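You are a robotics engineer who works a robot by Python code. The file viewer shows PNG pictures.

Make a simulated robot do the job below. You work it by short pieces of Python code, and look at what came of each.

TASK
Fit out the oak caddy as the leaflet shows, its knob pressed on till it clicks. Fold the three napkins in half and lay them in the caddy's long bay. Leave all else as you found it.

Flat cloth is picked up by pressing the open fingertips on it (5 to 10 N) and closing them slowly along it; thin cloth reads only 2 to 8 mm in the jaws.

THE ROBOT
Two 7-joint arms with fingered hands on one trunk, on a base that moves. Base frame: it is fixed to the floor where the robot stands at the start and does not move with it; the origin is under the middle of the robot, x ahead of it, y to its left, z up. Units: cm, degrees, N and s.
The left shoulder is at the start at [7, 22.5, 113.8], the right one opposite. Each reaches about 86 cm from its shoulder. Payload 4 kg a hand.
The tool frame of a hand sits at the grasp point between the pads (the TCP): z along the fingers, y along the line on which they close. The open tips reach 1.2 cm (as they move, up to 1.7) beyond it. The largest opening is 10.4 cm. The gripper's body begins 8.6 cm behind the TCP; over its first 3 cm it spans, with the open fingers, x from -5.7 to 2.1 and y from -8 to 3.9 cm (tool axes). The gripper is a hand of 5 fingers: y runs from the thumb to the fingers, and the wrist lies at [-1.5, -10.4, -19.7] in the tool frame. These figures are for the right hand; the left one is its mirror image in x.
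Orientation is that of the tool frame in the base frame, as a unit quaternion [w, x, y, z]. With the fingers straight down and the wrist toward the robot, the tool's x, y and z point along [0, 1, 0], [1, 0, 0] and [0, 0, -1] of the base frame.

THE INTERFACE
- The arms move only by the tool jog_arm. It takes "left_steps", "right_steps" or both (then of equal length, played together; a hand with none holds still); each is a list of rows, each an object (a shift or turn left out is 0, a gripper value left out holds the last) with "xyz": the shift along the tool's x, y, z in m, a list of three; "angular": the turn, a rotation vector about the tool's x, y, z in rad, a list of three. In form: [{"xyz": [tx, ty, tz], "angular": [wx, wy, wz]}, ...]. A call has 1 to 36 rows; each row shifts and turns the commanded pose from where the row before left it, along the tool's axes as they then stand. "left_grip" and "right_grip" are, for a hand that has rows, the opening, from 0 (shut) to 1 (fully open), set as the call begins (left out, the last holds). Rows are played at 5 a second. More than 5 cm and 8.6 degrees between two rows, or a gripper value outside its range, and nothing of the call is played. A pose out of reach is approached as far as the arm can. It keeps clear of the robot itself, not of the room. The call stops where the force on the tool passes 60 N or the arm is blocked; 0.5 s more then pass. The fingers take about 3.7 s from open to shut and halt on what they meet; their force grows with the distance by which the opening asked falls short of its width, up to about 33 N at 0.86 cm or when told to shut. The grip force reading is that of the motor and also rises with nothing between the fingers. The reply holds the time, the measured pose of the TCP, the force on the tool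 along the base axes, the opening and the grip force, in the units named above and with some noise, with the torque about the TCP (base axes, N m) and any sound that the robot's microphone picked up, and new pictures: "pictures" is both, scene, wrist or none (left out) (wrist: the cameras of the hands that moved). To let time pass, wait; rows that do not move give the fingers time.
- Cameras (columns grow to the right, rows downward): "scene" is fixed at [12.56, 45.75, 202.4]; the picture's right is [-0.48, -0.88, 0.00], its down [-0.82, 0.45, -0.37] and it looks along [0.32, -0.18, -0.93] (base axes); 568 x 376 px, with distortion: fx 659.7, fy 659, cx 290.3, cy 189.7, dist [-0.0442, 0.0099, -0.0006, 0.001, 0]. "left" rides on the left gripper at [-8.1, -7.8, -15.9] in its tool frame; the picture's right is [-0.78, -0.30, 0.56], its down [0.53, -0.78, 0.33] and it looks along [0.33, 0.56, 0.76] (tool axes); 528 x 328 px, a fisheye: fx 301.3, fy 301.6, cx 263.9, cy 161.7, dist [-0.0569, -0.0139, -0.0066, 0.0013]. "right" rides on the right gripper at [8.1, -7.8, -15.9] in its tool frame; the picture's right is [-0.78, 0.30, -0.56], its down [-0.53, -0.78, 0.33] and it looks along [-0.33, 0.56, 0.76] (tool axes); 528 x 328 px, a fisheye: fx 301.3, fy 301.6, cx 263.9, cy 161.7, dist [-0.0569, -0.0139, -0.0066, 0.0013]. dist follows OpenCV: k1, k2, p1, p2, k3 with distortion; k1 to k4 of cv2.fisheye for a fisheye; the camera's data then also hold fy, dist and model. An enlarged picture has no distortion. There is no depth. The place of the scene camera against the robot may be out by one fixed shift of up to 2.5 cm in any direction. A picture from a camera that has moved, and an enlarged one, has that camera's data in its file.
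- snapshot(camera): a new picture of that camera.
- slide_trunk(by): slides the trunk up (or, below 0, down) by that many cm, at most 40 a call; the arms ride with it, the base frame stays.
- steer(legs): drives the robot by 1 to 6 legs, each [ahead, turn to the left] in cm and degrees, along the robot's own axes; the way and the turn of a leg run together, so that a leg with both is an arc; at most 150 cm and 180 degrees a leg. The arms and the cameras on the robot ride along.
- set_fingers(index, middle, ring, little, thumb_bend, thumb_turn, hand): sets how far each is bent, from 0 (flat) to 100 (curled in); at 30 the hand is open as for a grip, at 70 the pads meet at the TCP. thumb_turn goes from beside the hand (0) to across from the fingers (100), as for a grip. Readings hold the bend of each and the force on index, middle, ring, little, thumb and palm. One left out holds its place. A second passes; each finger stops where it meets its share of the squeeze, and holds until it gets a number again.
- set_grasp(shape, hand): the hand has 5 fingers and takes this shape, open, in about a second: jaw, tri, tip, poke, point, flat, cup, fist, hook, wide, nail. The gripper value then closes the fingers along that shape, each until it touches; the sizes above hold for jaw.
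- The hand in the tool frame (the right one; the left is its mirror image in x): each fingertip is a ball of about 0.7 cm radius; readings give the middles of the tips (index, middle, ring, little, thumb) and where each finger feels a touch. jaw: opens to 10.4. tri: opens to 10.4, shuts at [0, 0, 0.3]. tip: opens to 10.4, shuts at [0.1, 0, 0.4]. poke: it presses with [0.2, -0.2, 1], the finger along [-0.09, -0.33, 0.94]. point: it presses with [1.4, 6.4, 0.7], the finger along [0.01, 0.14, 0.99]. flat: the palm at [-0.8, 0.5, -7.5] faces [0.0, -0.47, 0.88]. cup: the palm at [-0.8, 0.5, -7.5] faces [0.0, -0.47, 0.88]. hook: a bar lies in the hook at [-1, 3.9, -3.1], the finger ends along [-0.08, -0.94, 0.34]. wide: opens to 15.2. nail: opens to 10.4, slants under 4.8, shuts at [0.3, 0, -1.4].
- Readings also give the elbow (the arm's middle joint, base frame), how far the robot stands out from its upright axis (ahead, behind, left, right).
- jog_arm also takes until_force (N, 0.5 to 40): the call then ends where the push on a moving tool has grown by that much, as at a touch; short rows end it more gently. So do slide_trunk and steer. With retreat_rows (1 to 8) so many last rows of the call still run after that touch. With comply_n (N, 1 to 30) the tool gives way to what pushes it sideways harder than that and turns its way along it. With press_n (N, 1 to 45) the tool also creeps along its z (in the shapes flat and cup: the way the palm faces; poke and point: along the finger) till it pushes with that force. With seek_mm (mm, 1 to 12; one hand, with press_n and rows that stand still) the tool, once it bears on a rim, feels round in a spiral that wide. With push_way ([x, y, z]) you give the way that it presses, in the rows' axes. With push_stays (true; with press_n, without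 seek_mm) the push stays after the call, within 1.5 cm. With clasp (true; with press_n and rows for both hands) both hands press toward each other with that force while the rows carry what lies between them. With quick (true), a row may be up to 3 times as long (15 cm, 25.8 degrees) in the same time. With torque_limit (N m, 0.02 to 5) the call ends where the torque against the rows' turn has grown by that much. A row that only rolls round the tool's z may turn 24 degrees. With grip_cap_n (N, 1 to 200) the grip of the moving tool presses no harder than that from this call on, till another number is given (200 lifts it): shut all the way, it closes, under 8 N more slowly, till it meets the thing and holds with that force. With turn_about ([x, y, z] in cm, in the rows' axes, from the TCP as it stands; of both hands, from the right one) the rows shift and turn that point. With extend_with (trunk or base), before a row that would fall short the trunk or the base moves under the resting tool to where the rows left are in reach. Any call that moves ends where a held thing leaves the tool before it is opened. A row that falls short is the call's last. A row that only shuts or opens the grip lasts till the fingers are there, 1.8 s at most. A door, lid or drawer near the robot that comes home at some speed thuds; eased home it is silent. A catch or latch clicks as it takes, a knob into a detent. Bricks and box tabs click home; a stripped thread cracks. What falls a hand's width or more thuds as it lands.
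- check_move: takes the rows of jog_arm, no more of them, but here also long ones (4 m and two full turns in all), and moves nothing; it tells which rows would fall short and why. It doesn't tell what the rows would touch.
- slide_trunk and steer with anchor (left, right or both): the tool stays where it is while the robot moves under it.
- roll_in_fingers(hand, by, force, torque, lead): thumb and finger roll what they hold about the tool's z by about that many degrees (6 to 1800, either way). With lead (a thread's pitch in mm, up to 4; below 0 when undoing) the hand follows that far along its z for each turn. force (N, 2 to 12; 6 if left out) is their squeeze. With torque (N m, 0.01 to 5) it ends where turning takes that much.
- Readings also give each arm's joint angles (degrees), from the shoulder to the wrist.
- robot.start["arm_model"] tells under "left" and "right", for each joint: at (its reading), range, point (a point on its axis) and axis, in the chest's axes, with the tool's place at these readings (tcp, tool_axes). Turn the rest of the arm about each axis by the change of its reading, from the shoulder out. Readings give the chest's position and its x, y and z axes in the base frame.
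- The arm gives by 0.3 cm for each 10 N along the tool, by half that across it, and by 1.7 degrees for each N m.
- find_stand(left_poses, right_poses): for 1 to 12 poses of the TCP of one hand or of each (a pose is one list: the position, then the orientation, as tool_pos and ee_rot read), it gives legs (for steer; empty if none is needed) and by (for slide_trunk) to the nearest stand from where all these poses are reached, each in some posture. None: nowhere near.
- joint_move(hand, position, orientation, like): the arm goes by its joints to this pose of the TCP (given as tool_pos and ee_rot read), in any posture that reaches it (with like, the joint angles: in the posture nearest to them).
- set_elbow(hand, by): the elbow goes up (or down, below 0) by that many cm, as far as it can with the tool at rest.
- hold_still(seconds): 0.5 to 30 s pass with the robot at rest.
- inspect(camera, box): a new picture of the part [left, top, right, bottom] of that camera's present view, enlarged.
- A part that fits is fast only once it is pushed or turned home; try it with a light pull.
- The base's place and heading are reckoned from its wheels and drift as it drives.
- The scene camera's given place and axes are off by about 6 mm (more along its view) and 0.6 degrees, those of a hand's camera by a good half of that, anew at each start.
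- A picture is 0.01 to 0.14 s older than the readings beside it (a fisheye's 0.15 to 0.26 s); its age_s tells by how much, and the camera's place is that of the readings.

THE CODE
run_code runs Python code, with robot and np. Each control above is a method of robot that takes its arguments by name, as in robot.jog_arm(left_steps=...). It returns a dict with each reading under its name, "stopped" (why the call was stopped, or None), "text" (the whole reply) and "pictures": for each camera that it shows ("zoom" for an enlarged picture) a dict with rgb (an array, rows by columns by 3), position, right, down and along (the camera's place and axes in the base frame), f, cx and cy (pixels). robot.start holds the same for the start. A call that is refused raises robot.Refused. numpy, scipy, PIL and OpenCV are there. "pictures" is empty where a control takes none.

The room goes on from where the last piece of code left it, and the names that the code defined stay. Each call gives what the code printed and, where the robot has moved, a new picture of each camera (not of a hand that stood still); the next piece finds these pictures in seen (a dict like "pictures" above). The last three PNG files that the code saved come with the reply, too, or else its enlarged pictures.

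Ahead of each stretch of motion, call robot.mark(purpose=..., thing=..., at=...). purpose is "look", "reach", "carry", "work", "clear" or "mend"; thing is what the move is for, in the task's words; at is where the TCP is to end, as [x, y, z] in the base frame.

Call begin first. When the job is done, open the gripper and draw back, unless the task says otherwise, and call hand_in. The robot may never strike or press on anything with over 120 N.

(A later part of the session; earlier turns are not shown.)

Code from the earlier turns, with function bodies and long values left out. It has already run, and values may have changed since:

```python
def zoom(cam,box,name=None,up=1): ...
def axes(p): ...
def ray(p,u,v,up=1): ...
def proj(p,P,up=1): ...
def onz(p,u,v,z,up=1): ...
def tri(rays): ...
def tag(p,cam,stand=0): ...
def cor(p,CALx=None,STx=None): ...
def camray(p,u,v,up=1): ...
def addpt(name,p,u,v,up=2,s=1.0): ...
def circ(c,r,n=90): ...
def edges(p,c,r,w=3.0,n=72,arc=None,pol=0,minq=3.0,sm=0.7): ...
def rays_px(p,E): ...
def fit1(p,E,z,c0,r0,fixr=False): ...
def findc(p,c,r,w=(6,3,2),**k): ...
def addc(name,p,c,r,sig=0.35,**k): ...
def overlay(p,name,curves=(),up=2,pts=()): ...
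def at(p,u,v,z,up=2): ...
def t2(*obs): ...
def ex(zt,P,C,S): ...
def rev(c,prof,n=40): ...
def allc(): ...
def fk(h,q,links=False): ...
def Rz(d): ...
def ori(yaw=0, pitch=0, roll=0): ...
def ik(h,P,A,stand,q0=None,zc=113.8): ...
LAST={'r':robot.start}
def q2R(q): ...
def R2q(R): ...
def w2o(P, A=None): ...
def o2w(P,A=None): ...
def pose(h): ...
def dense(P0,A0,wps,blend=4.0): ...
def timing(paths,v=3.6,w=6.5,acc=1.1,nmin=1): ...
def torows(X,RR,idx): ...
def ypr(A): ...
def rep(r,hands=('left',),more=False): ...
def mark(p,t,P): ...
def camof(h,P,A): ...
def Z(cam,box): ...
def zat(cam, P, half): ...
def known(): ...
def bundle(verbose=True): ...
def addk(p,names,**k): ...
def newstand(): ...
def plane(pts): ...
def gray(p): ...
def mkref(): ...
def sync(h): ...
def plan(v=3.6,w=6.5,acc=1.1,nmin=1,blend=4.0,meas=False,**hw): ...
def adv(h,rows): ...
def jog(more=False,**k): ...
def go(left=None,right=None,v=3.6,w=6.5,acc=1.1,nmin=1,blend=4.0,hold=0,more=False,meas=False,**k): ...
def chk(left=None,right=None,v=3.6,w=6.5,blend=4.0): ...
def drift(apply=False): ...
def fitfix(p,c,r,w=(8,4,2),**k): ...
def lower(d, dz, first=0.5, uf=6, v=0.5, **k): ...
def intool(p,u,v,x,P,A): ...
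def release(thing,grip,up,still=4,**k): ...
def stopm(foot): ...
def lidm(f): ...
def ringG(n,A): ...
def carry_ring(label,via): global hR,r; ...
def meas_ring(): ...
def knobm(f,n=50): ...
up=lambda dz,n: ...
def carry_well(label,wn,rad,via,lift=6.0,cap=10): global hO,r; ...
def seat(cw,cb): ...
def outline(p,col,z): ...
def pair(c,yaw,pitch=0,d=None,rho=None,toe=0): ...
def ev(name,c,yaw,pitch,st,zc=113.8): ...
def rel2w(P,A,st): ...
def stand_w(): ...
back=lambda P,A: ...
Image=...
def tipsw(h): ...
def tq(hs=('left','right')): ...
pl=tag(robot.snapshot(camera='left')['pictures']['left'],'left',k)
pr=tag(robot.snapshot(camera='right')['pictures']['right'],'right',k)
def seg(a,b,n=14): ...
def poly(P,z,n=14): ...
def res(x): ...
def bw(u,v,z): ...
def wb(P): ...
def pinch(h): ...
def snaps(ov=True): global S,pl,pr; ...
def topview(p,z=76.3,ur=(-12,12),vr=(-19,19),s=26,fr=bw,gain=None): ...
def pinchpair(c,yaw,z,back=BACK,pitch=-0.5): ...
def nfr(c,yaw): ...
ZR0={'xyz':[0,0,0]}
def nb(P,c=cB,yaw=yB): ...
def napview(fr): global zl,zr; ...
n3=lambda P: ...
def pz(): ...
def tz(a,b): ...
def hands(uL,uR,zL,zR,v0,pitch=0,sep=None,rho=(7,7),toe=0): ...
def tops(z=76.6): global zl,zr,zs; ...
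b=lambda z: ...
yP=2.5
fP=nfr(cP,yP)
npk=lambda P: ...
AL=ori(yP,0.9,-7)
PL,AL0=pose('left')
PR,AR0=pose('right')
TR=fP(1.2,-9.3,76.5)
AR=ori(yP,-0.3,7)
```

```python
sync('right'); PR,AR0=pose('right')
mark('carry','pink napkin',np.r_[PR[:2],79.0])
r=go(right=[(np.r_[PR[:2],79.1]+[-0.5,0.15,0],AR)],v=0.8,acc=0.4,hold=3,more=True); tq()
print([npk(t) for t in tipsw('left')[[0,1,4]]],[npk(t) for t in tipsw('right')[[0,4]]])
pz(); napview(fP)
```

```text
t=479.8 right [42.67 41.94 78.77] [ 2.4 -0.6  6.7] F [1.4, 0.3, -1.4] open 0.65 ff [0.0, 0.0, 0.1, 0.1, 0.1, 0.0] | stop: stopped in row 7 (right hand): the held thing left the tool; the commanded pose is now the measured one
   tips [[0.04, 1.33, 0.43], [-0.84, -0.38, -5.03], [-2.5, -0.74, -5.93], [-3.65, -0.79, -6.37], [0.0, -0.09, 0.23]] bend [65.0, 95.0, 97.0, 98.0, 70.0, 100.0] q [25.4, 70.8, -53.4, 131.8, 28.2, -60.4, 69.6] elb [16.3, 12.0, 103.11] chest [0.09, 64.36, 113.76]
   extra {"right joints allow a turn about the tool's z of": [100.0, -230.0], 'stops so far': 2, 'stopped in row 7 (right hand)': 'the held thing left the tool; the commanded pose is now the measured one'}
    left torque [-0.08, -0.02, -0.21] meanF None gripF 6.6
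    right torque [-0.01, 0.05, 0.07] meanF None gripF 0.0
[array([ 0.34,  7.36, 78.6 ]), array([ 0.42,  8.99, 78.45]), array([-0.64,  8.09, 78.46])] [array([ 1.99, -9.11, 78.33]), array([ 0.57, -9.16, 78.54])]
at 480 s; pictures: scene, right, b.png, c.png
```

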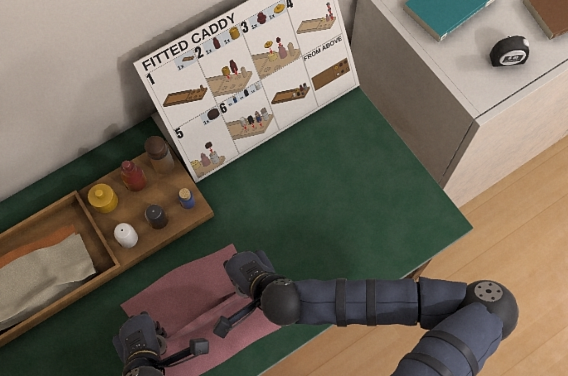

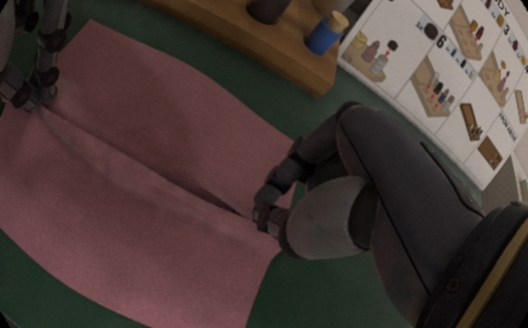

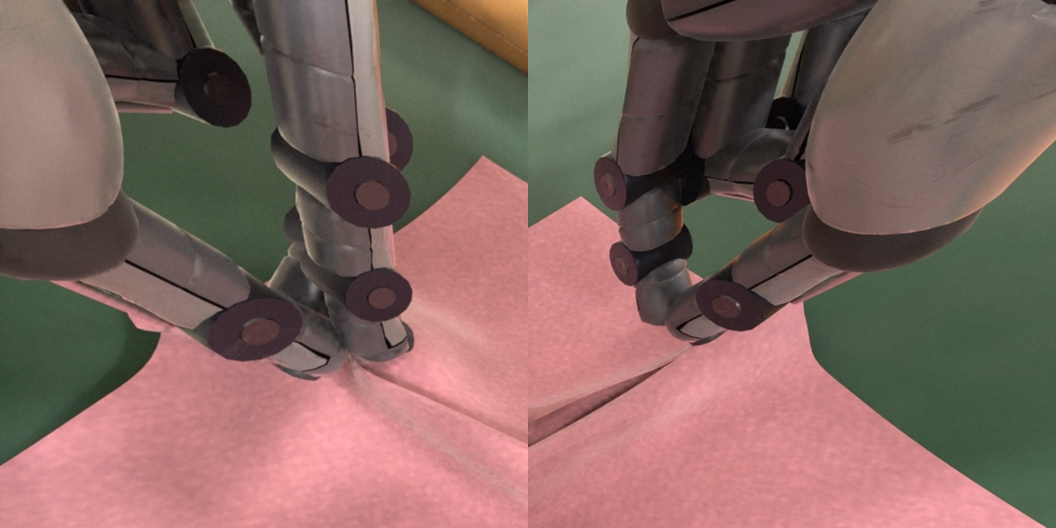

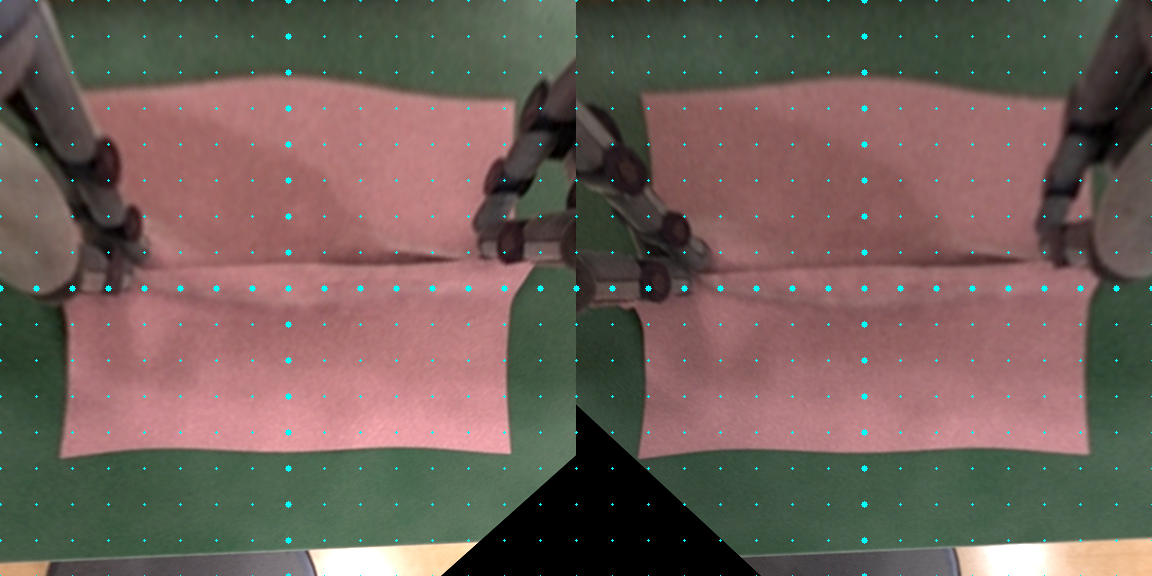

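```python
import inspect as _i
napview(fP)
pz()
```

```text
at 480 s; pictures: c.png, b.png
```

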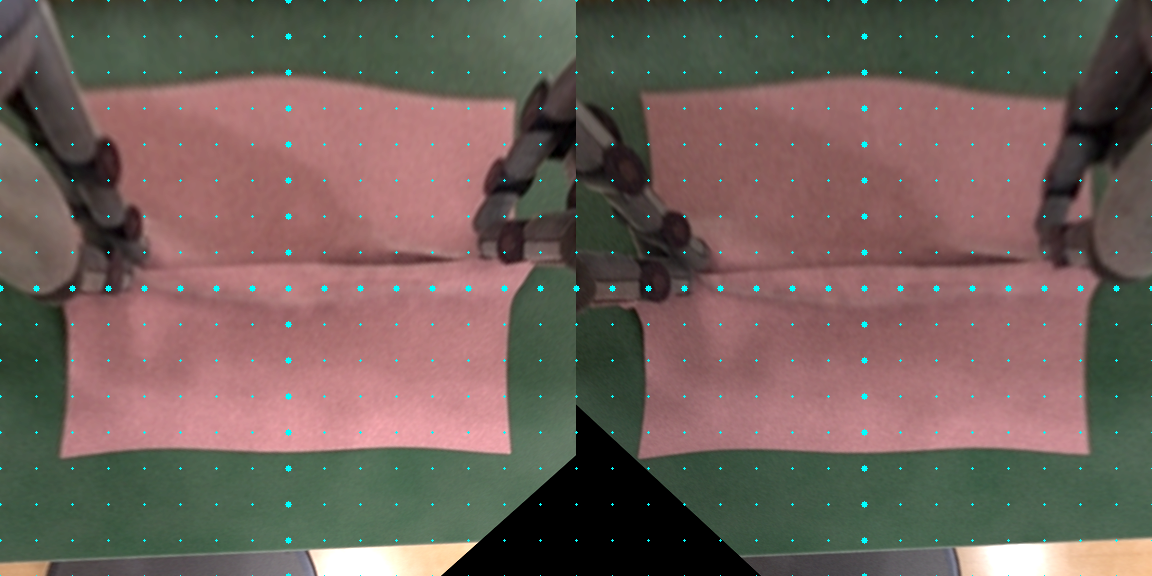

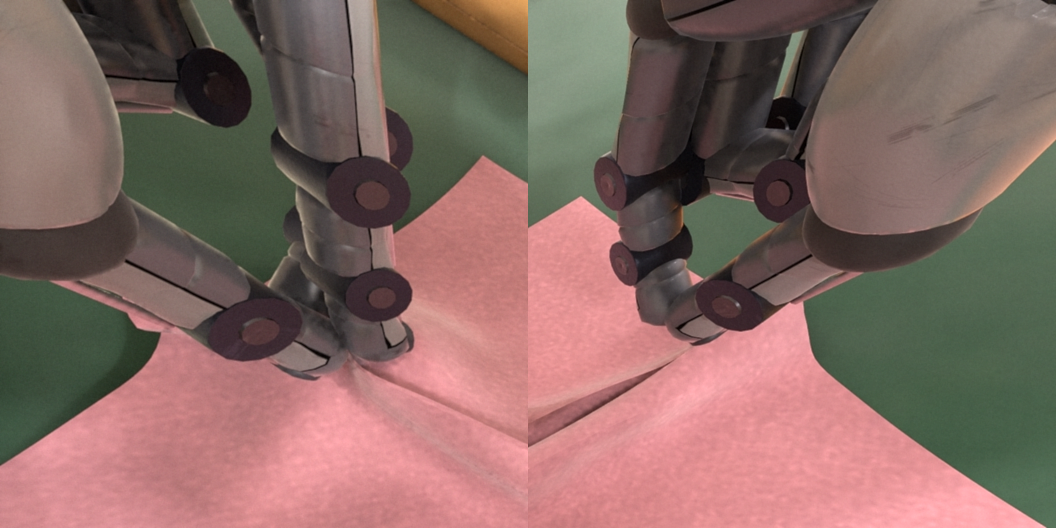

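```python
r=LAST['r']
for h in('left','right'):
    P,A=pose(h); print(h,P,ypr(A),npk(P),r[h+'_opening'],r[h+'_grip_force'],r[h+'_bend']); print([npk(t).round(2) for t in tipsw(h)])
z1=zat('left',fP(1,-6,76),45); z2=zat('right',fP(1,-5,76),70)
Image.fromarray(np.hstack([np.clip(z['rgb']*1.5,0,255).astype(np.uint8) for z in (z1,z2)])).save('b.png')
z3=zat('scene',fP(0,0,76),75); Image.fromarray(z3['rgb']).save('a.png')
print(npk(z1['position']),npk(z2['position']))
```

```text
left [41.54 59.3  78.81] [ 2.2  0.5 -7. ] [ 0.29  8.19 78.81] 0.0 6.6 [71.0, 72.0, 100.0, 100.0, 69.0, 100.0]
[array([ 0.34,  7.36, 78.6 ]), array([ 0.42,  8.99, 78.45]), array([-0.15, 11.41, 85.04]), array([-0.27, 12.78, 85.39]), array([-0.64,  8.09, 78.46])]
right [42.67 41.94 78.77] [ 2.4 -0.6  6.7] [ 0.66 -9.19 78.77] 0.65 0.0 [65.0, 95.0, 97.0, 98.0, 70.0, 100.0]
[array([ 1.99, -9.11, 78.33]), array([  0.34, -10.61,  83.67]), array([ -0.02, -12.37,  84.37]), array([ -0.06, -13.57,  84.68]), array([ 0.57, -9.16, 78.54])]
[-6.87  1.88 95.53] [-6.19 -3.28 95.64]
at 480 s; pictures: b.png, a.png
```

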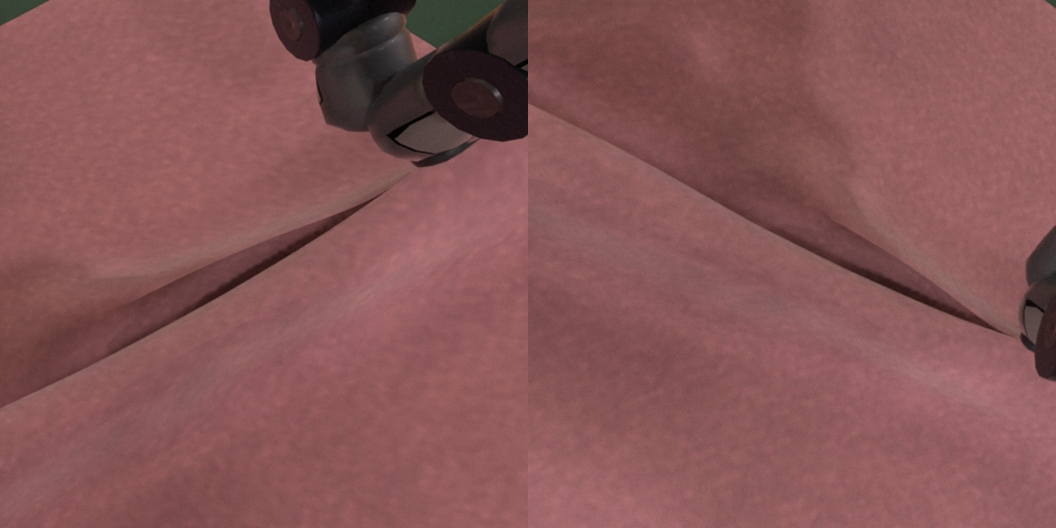

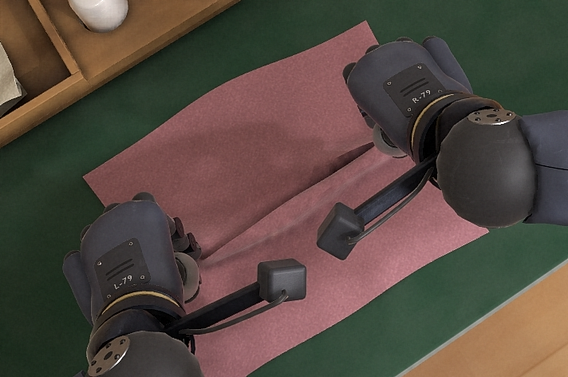

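```python
Pt=fP(0.9,-9.1,76.75); At=ori(yP,0.9,7)
mark('mend','pink napkin',Pt)
rep(robot.set_grasp(shape='tri',hand='right'),('right',))
sync('right')
go(right=[(fP(0.9,-9.1,78.0),At)],nmin=4,hold=9,right_grip=0.33,grip_cap_n=14)
print([npk(t).round(2) for t in tipsw('right')])
pz()
```

```text
t=480.8 right [42.67 41.93 78.74] [ 2.4 -0.6  6.7] F [1.3, 0.4, -1.3] open 9.59 ff [0.0, 0.0, 0.0, 0.1, 0.0, 0.1] | stop: None
   extra {'stops so far': 2}
t=483.6 right [42.87 42.03 78.05] [2.6 0.9 6.7] F [0.4, -0.4, 0.8] open 3.26 ff [0.0, 0.1, 0.0, 0.1, 0.0, 0.1] | stop: None
   extra {'left_mean force': [0.31, 0.91, 0.14], 'right_mean force': [0.41, -0.31, 0.76], "right joints allow a turn about the tool's z of": [100.0, -40.0], 'stops so far': 2}
[array([ 3.34, -8.11, 77.8 ]), array([ 3.35, -9.83, 77.67]), array([  0.09, -12.26,  83.26]), array([ -0.02, -13.45,  83.73]), array([-1.61, -9.17, 77.75])]
at 484 s; pictures: scene, right, b.png
```

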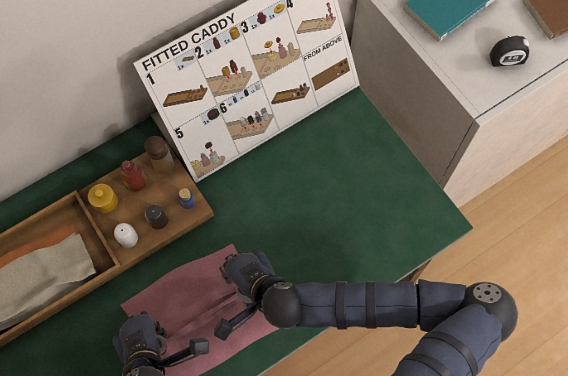

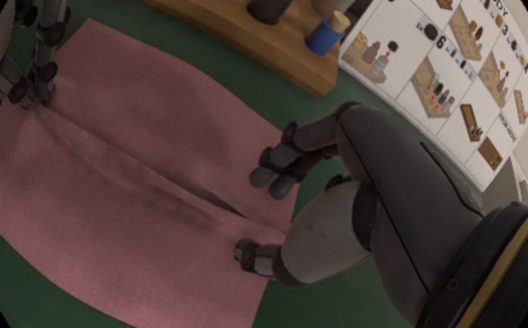

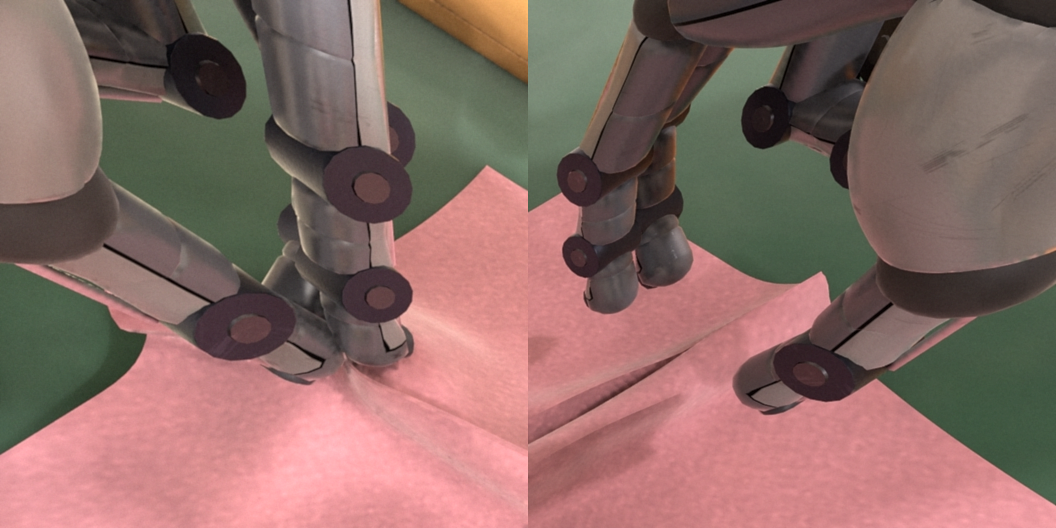

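```python
go(right=[(fP(0.85,-9.1,76.5),At)],nmin=3,hold=1)
go(right=[(fP(0.85,-9.1,76.25),At)],nmin=1,hold=2,press_n=6)
print([npk(t).round(2) for t in tipsw('right')]); tq(('right',))
jog(right_steps=[ZR0]*8,right_grip=0,press_n=6,grip_cap_n=14)
print([npk(t).round(2) for t in tipsw('right')]); tq()
pz()
```

```text
t=484.5 right [42.83 42.03 76.51] [2.6 0.9 6.7] F [-0.4, 1.2, 2.2] open 3.26 ff [0.0, 0.1, 0.0, 0.0, 0.0, 0.1] | stop: None
   extra {"right joints allow a turn about the tool's z of": [100.0, -40.0], 'stops so far': 2}
t=485.3 right [42.87 42.06 76.27] [2.6 1.1 6.6] F [0.4, -1.0, 5.1] open 3.3 ff [0.0, 0.8, 0.0, 0.0, 0.6, 0.0] | stop: None
   extra {'left_mean force': [0.32, 0.88, 0.15], 'right_mean force': [0.39, 0.42, 2.27], 'right_touch': [None, [-1.35, 2.25, 1.2], None, None, [-0.59, -2.65, 1.19]], "right joints allow a turn about the tool's z of": [110.0, -40.0], 'stops so far': 2}
[array([ 3.34, -8.08, 76.03]), array([ 3.27, -9.97, 75.83]), array([  0.07, -12.21,  81.48]), array([ -0.05, -13.42,  81.95]), array([-1.61, -9.14, 75.95])]
    right torque [-0.07, -0.08, 0.04] meanF [0.39, 0.42, 2.27] gripF 0.0
t=489.7 right [42.74 42.13 76.16] [2.7 0.7 7. ] F [-1.3, 0.0, 6.1] open 0.0 ff [0.0, 1.2, 0.0, 0.1, 0.1, 0.1] | stop: None
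   extra {'left_mean force': [-0.31, -1.52, -0.23], 'right_mean force': [-1.26, 0.01, 6.22], 'right_touch': [None, [-1.08, -0.13, 0.96], None, None, None], "right joints allow a turn about the tool's z of": [110.0, -40.0], 'stops so far': 2}
[array([ 0.71, -8.04, 75.96]), array([ 0.85, -9.68, 75.85]), array([  0.34, -12.31,  82.46]), array([  0.07, -13.57,  82.76]), array([-0.51, -8.92, 75.88])]
    left torque [0.15, -0.11, -0.11] meanF [-0.31, -1.52, -0.23] gripF 7.1
    right torque [0.0, 0.15, 0.0] meanF [-1.26, 0.01, 6.22] gripF 14.2
at 490 s; pictures: scene, right, b.png
```

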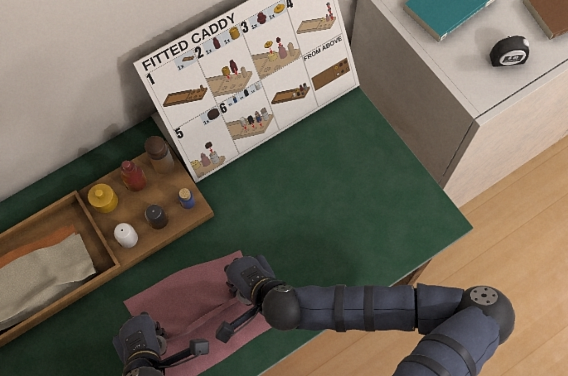

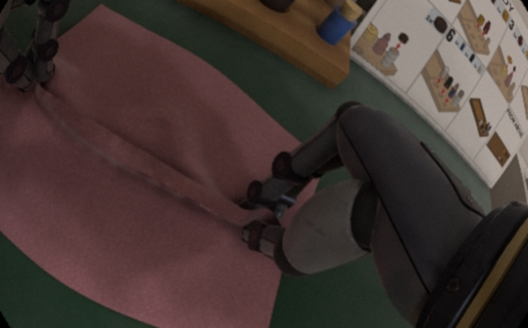

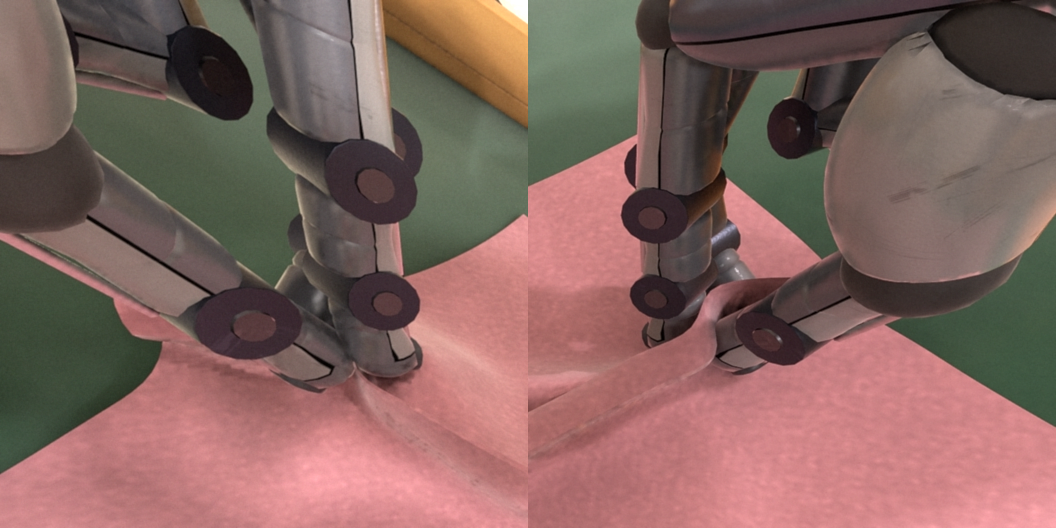

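```python
napview(fP); Image.open('c.png').save('a.png')
PL,AL=pose('left'); PR,AR=pose('right')
sync('left'); sync('right')
mark('carry','pink napkin',fP(0.5,-8.8,83))
go(left=[(fP(0.29,8.1,79.3),AL),(fP(0.29,8.0,82.5),AL)],right=[(fP(0.7,-8.9,78.8),AR),(fP(0.7,-8.7,82.0),AR)],v=1.2,acc=0.5,hold=2)
tq(); 
for h in('left','right'): print([npk(t).round(2) for t in tipsw(h)])
pz(); napview(fP)
```

```text
t=491.8 left [41.63 59.11 82.48] [ 2.2  0.5 -7. ] F [0.4, -2.2, -0.3] open 0.0 ff [0.1, 0.0, 0.0, 0.0, 0.0, 0.1] | stop: None
t=491.8 right [42.8  42.41 81.69] [2.6 0.8 7. ] F [0.7, 0.6, 0.0] open 0.0 ff [0.0, 0.0, 0.1, 0.0, 0.0, 0.0] | stop: None
   extra {'left_mean force': [0.35, -2.28, -0.32], 'right_mean force': [0.68, 0.63, -0.02], "left joints allow a turn about the tool's z of": [250.0, -20.0], "right joints allow a turn about the tool's z of": [100.0, -230.0], 'stops so far': 2}
    left torque [0.19, -0.15, 0.09] meanF [0.35, -2.28, -0.32] gripF 6.3
    right torque [-0.16, -0.02, -0.01] meanF [0.68, 0.63, -0.02] gripF 6.2
[array([ 0.42,  7.17, 82.27]), array([ 0.5 ,  8.8 , 82.12]), array([-0.07, 11.21, 88.71]), array([-0.18, 12.59, 89.06]), array([-0.56,  7.89, 82.13])]
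[array([ 0.82, -7.82, 81.52]), array([ 0.84, -9.57, 81.28]), array([  0.4 , -12.02,  87.99]), array([  0.12, -13.28,  88.3 ]), array([-0.32, -8.62, 81.39])]
at 493 s; pictures: scene, right, left, a.png, b.png, c.png
```

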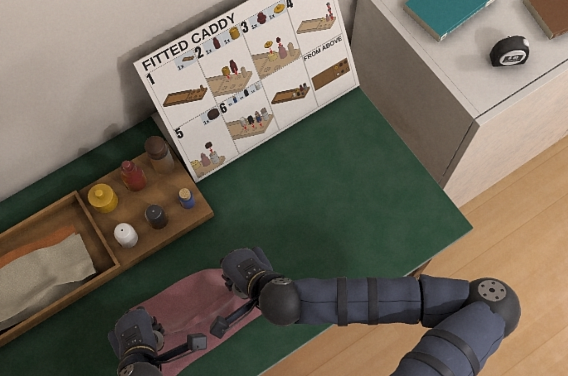

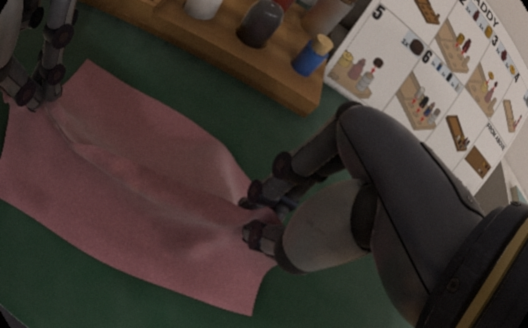

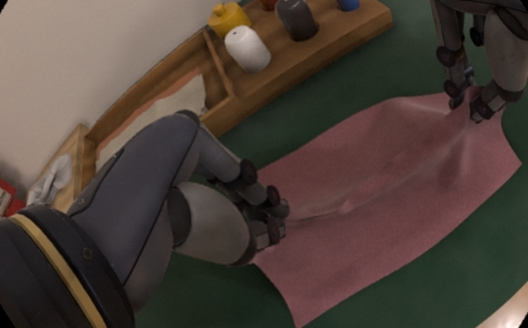

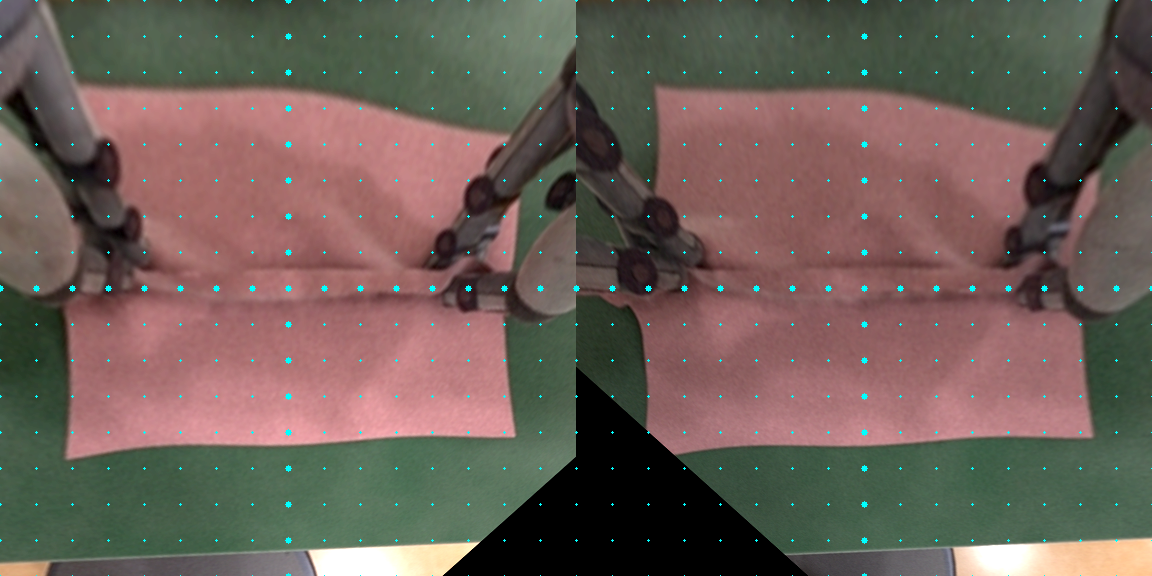

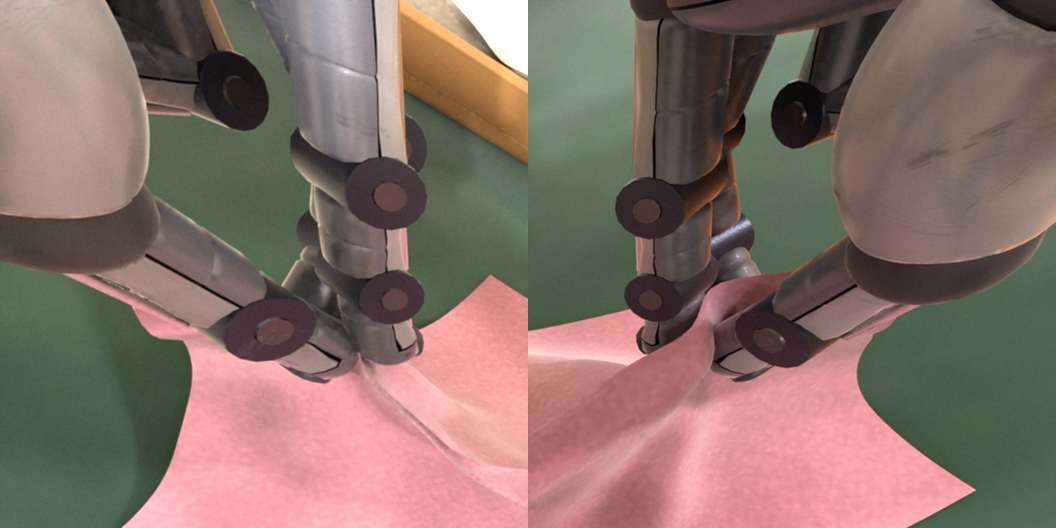

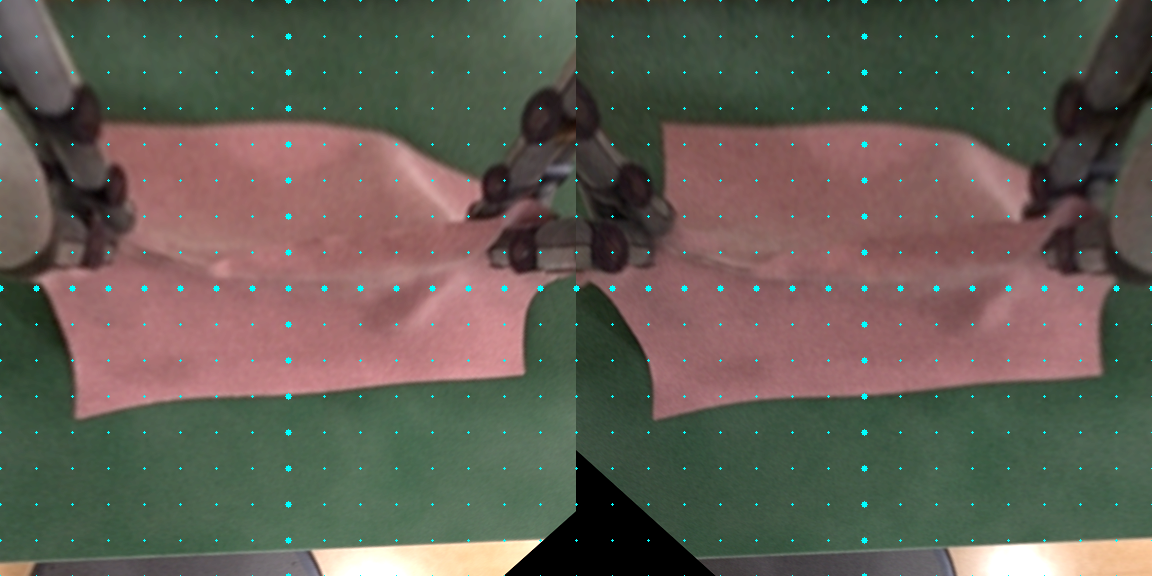

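```python
r=LAST['r']; OFF={}
for h in('left','right'):
    T=np.array(r[h+'_fingertips'],float); OFF[h]=(T[4]+(T[0]+T[1])/2)/2
print(OFF, wb(pinch('left')), wb(pinch('right')), np.linalg.norm(pinch('left')-pinch('right')))
SEP=16.7
pL,pR=wb(pinch('left')),wb(pinch('right')); u0=(pL[0]+pR[0])/2; v0=(pL[1]+pR[1])/2
W=[hands(pL[0],pR[0],89,86.5,v0,pitch=2),
   hands(u0+2,u0+2,93.5,90.5,v0+6,pitch=6),
   hands(-13,-13,93.8,90.8,-1.5,pitch=12),
   hands(-2,-2,93.8,90.8,0,pitch=17),
   hands(13.6,13.6,93.0,90.0,0,pitch=22)]
for w in W: print(w[0][0].round(1),w[1][0].round(1))
```

```text
{'left': array([-0.03, -0.43,  0.32]), 'right': array([ 0.04, -0.57,  0.3 ])} [-26.08 -15.65  82.16] [-26.47 -32.25  81.39] 16.615593486792832
[41.6 59.1 89.3] [42.8 42.5 86.8]
[42.9 65.2 93.9] [44.4 48.7 90.8]
[52.7 82.5 94.2] [54.2 66.  91.2]
[63.5 85.  94.2] [65.  68.5 91.2]
[79.  86.3 93.4] [80.5 69.8 90.5]
at 493 s; pictures: none, as the robot has not moved
```

```python
chk(left=[w[0] for w in W],right=[w[1] for w in W])
```

```text
20 rows: ['every row is in reach', 'left fingertips at the last pose, as now bent (base frame): [[80.2, 85.0, 93.3], [80.2, 86.7, 93.1], [77.1, 88.9, 99.1], [76.8, 90.1, 99.4], [79.2, 85.7, 92.8]]']
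at 497 s; pictures: scene
```

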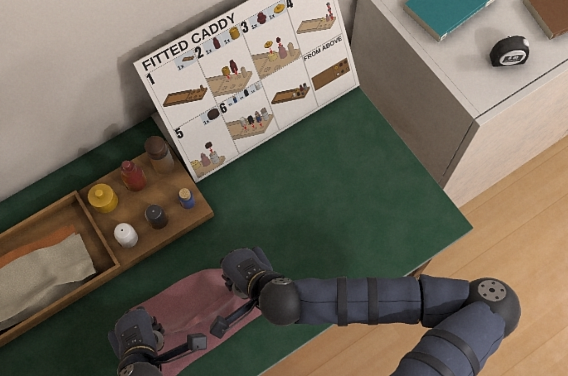

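```python
mark('carry','pink napkin',W[-1][0][0])
go(left=[w[0] for w in W],right=[w[1] for w in W],v=2.8,acc=0.6,hold=3)
tq(); print(wb(pinch('left')),wb(pinch('right')))
snaps()
zl=Z('left',[190,0,528,328]); zr=Z('right',[0,0,340,328])
Image.fromarray(b(zl) if isinstance(b(zl),np.ndarray) else np.array(b(zl))).save('a.png'); Image.fromarray(np.array(b(zr))).save('b.png')
```

```text
t=503.7 left [79.06 86.23 93.37] [ 2.1 22.4 -5.8] F [3.5, -0.1, 2.0] open 0.0 ff [0.0, 0.1, 0.0, 0.0, 0.0, 0.1] | stop: None
t=503.7 right [80.63 69.76 90.27] [ 7.4 22.4  6. ] F [-0.4, -0.8, 1.0] open 0.0 ff [0.1, 0.0, 0.0, 0.1, 0.0, 0.1] | stop: None
   extra {'left_mean force': [3.21, -0.15, 1.89], 'right_mean force': [-0.48, -0.75, 0.95], "left joints allow a turn about the tool's z of": [20.0, -70.0], "right joints allow a turn about the tool's z of": [30.0, -20.0], 'stops so far': 2}
    left torque [-0.05, 0.49, -0.23] meanF [3.21, -0.15, 1.89] gripF 6.2
    right torque [0.07, 0.13, 0.2] meanF [-0.48, -0.75, 0.95] gripF 6.0
[13.68  8.15 92.92] [13.71 -8.26 89.79]
at 505 s; pictures: scene, right, left, a.png, b.png
```

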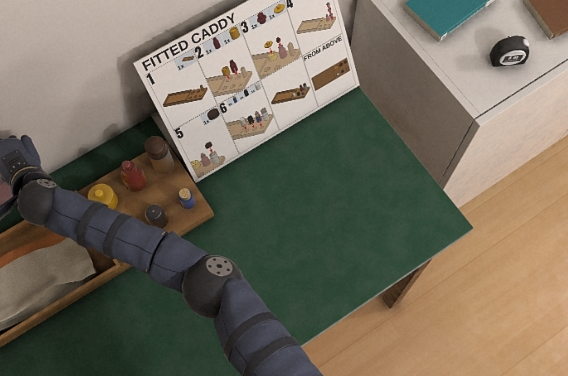

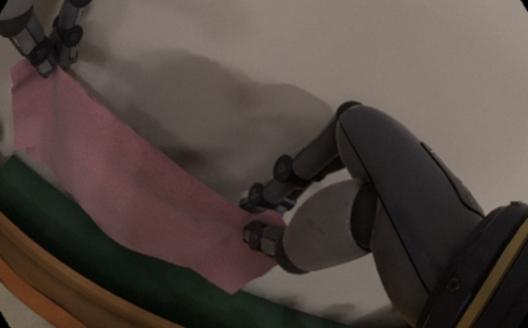

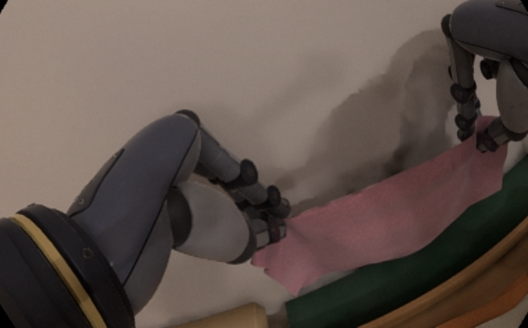

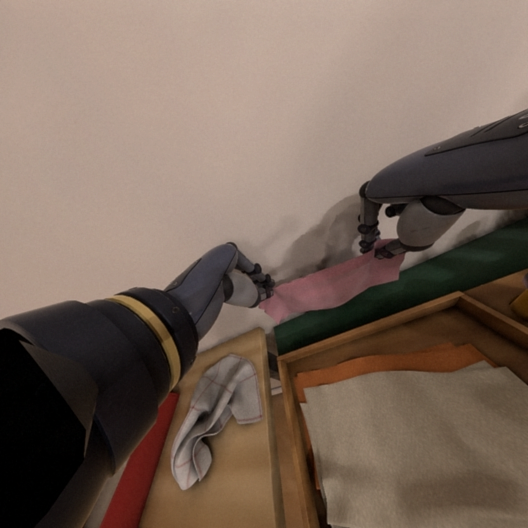

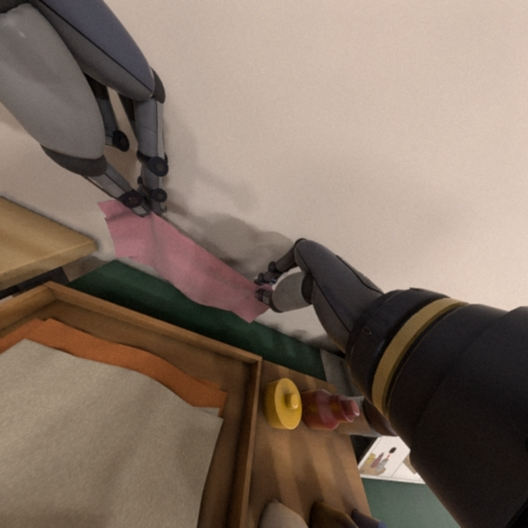

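```python
for nm,a,c in [('L corner',(295,297),(15,150)),('R corner',(502,188),(232,293)),('L top',(252,262),(11,70)),('mid hem',(400,262),(118,243))]:
    o=t2((pl,*a),(pr,*c)); print(nm,o)
    try: print('   bay',wb(o[0] if isinstance(o,tuple) else o))
    except Exception as e: print(e)
z1=zat('left',bw(13,-6,85),75); z2=zat('right',bw(13,7,86),85)
Image.fromarray(np.hstack([np.clip(z['rgb']*1.7,0,255).astype(np.uint8) for z in (z2,z1)])).save('b.png')
```

```text
L corner (array([ 65.06,  75.66, 105.2 ]), [2.89, 2.89])
   bay [ -0.89  -1.12 105.2 ]
R corner (array([ 62.39,  75.46, 107.25]), [2.51, 2.51])
   bay [ -3.57  -1.08 107.25]
L top (array([ 66.05,  76.73, 104.5 ]), [2.88, 2.88])
   bay [  0.18  -0.14 104.5 ]
mid hem (array([ 63.16,  74.78, 106.76]), [2.71, 2.71])
   bay [ -2.85  -1.83 106.76]
at 509 s; pictures: b.png
```

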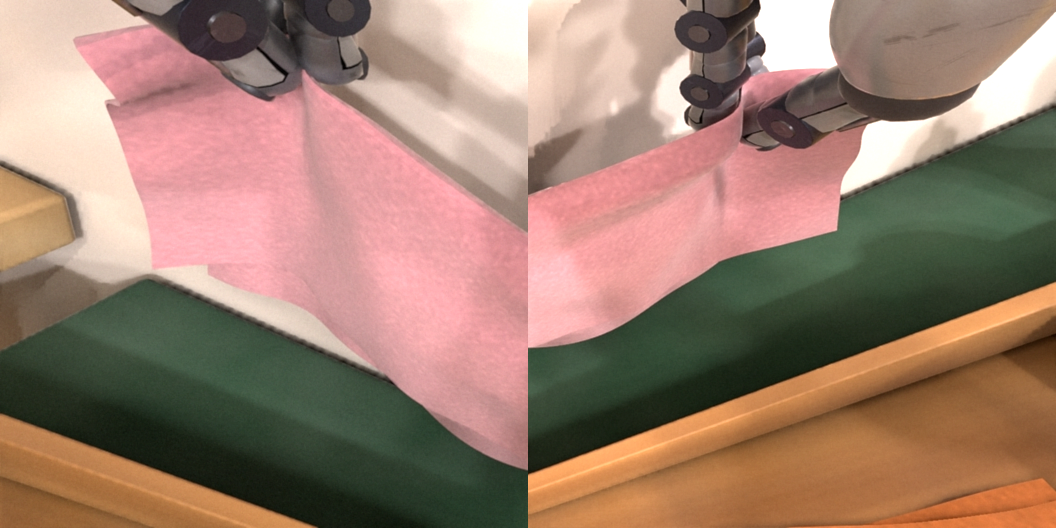

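```python
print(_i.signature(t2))
for nm,a,c in [('L corner',(295,297),(15,150)),('R corner',(502,188),(232,293)),('L top',(252,262),(11,70))]:
    o=t2((pl,a[0]*2,a[1]*2),(pr,c[0]*2,c[1]*2)); print(nm,wb(o[0]),o[1])
```

```text
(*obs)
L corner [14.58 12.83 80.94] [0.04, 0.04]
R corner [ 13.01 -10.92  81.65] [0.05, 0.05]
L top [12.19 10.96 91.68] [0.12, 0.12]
at 509 s; pictures: none, as the robot has not moved
```

```python
def hh(uL,uR,zL,zR,v0,pL,pR):
    return hands(uL,uR,zL,zR,v0,pitch=pL)[0],hands(uL,uR,zL,zR,v0,pitch=pR)[1]
W=[hh(13.4,13.4,86.8,83.5,-0.3,22,22),
   hh(9.0,10.0,84.6,82.2,-0.3,20,21),
   hh(4.5,6.6,82.4,81.3,-0.3,17,20),
   hh(0.0,3.0,81.1,80.6,-0.3,14,19),
   hh(-5.0,-1.7,80.3,80.2,-0.3,10,18)]
mark('carry','pink napkin',W[-1][0][0])
go(left=[w[0] for w in W],right=[w[1] for w in W],v=1.4,acc=0.5,blend=2.0,hold=2)
tq(); print(wb(pinch('left')),wb(pinch('right')))
tops(77.5)
```

```text
t=514.0 left [60.61 84.42 80.62] [14.8 10.1 -6.5] F [2.7, -1.4, -0.1] open 0.0 ff [0.1, 0.0, 0.0, 0.0, 0.1, 0.0] | stop: None
t=514.0 right [65.52 68.23 80.36] [18.5 18.6  6.2] F [0.3, 2.5, 0.2] open 0.0 ff [0.0, 0.1, 0.1, 0.0, 0.1, 0.0] | stop: None
   extra {'left_mean force': [2.68, -0.89, 0.01], 'right_mean force': [0.09, 2.0, 0.35], "left joints allow a turn about the tool's z of": [60.0, -130.0], "right joints allow a turn about the tool's z of": [110.0, -30.0], 'stops so far': 2}
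    left torque [0.37, 0.34, 0.09] meanF [2.68, -0.89, 0.01] gripF 6.6
    right torque [-0.14, 0.08, -0.34] meanF [0.09, 2.0, 0.35] gripF 6.1
[-4.92  7.85 80.24] [-1.52 -8.58 79.9 ]
at 514 s; pictures: scene, right, left, a.png, b.png, c.png
```

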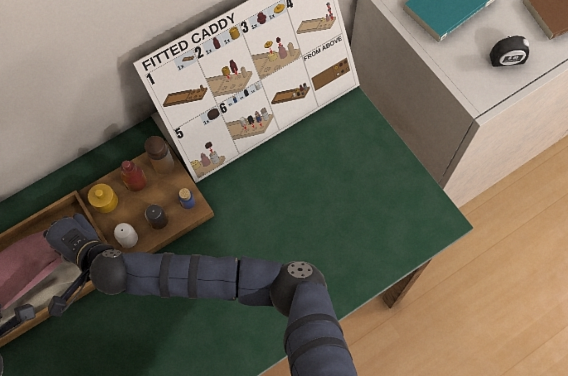

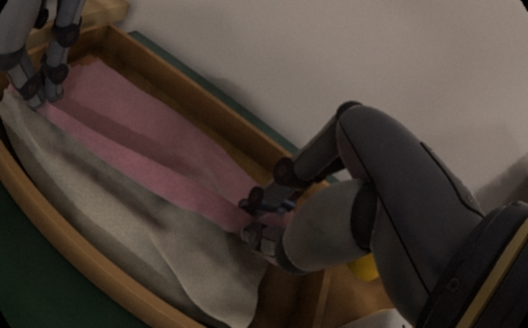

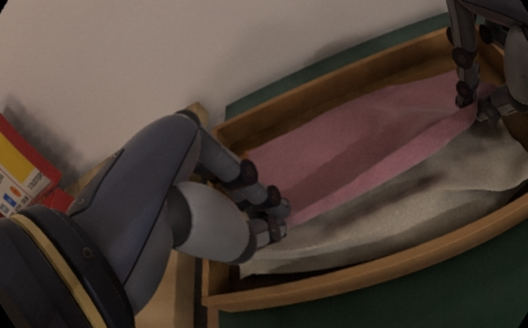

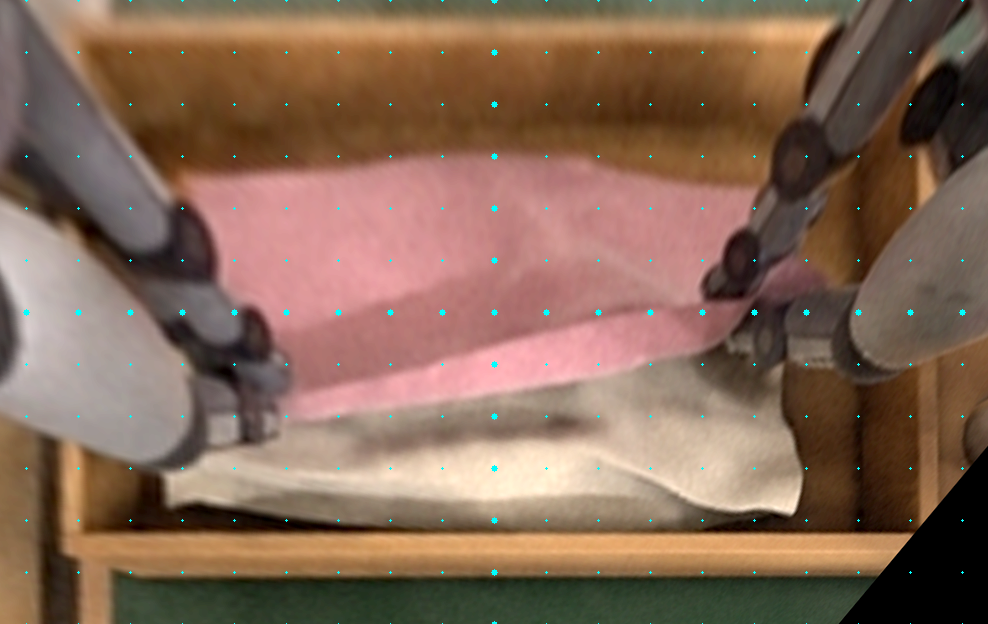

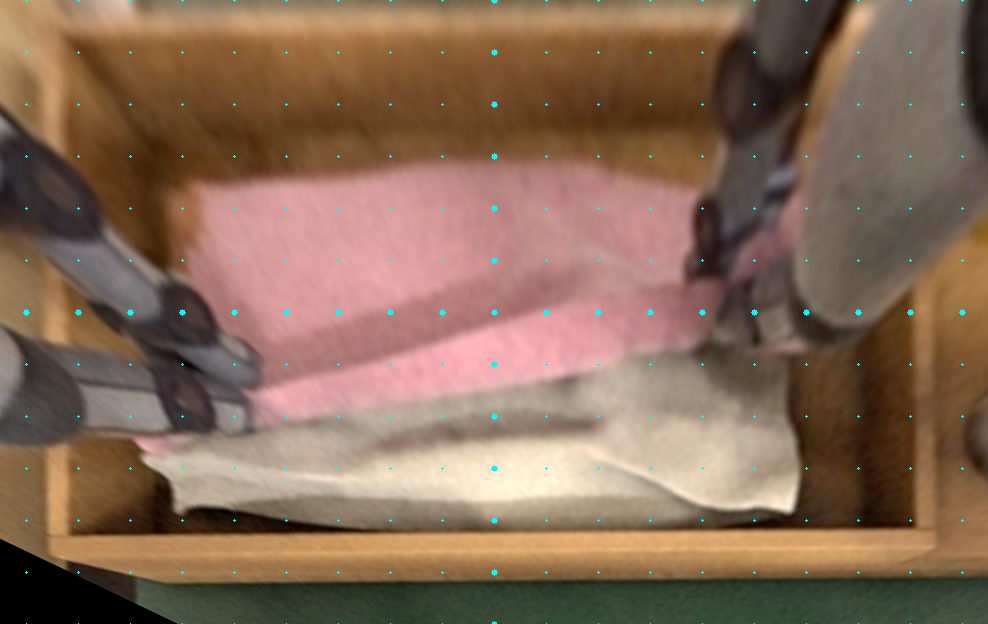

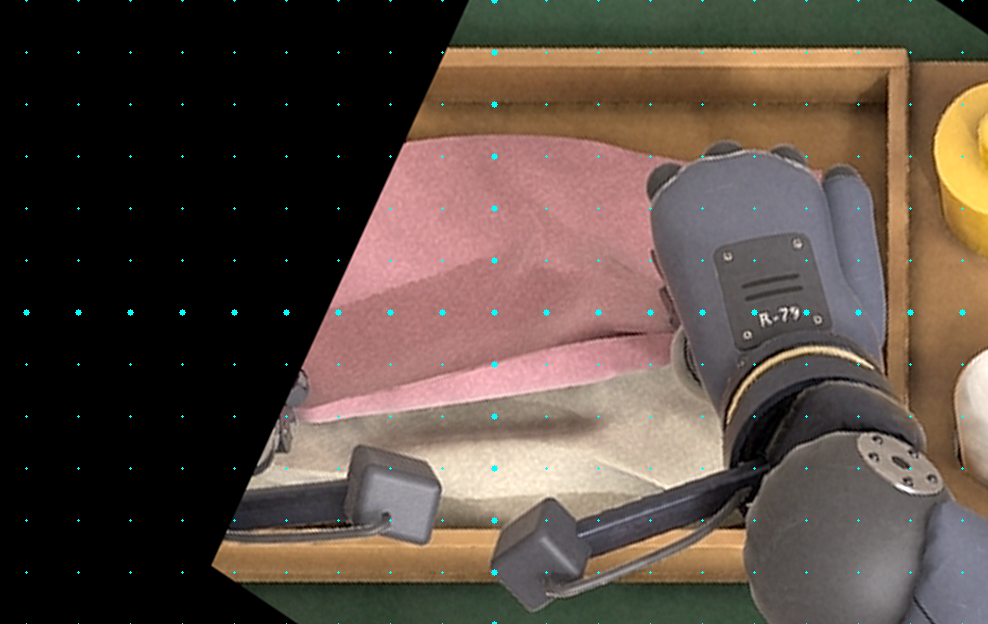

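```python
z1=zat('left',bw(0,-7,79),60); z2=zat('right',bw(-1,9,79),70)
Image.fromarray(np.hstack([np.clip(z['rgb']*1.6,0,255).astype(np.uint8) for z in (z2,z1)])).save('b.png')
z1=zat('left',bw(-1,-1,79),90); z2=zat('right',bw(-1,-5,79),80)
Image.fromarray(np.hstack([np.clip(z['rgb']*1.6,0,255).astype(np.uint8) for z in (z1,z2)])).save('a.png')
```

```text
at 514 s; pictures: b.png, a.png
```

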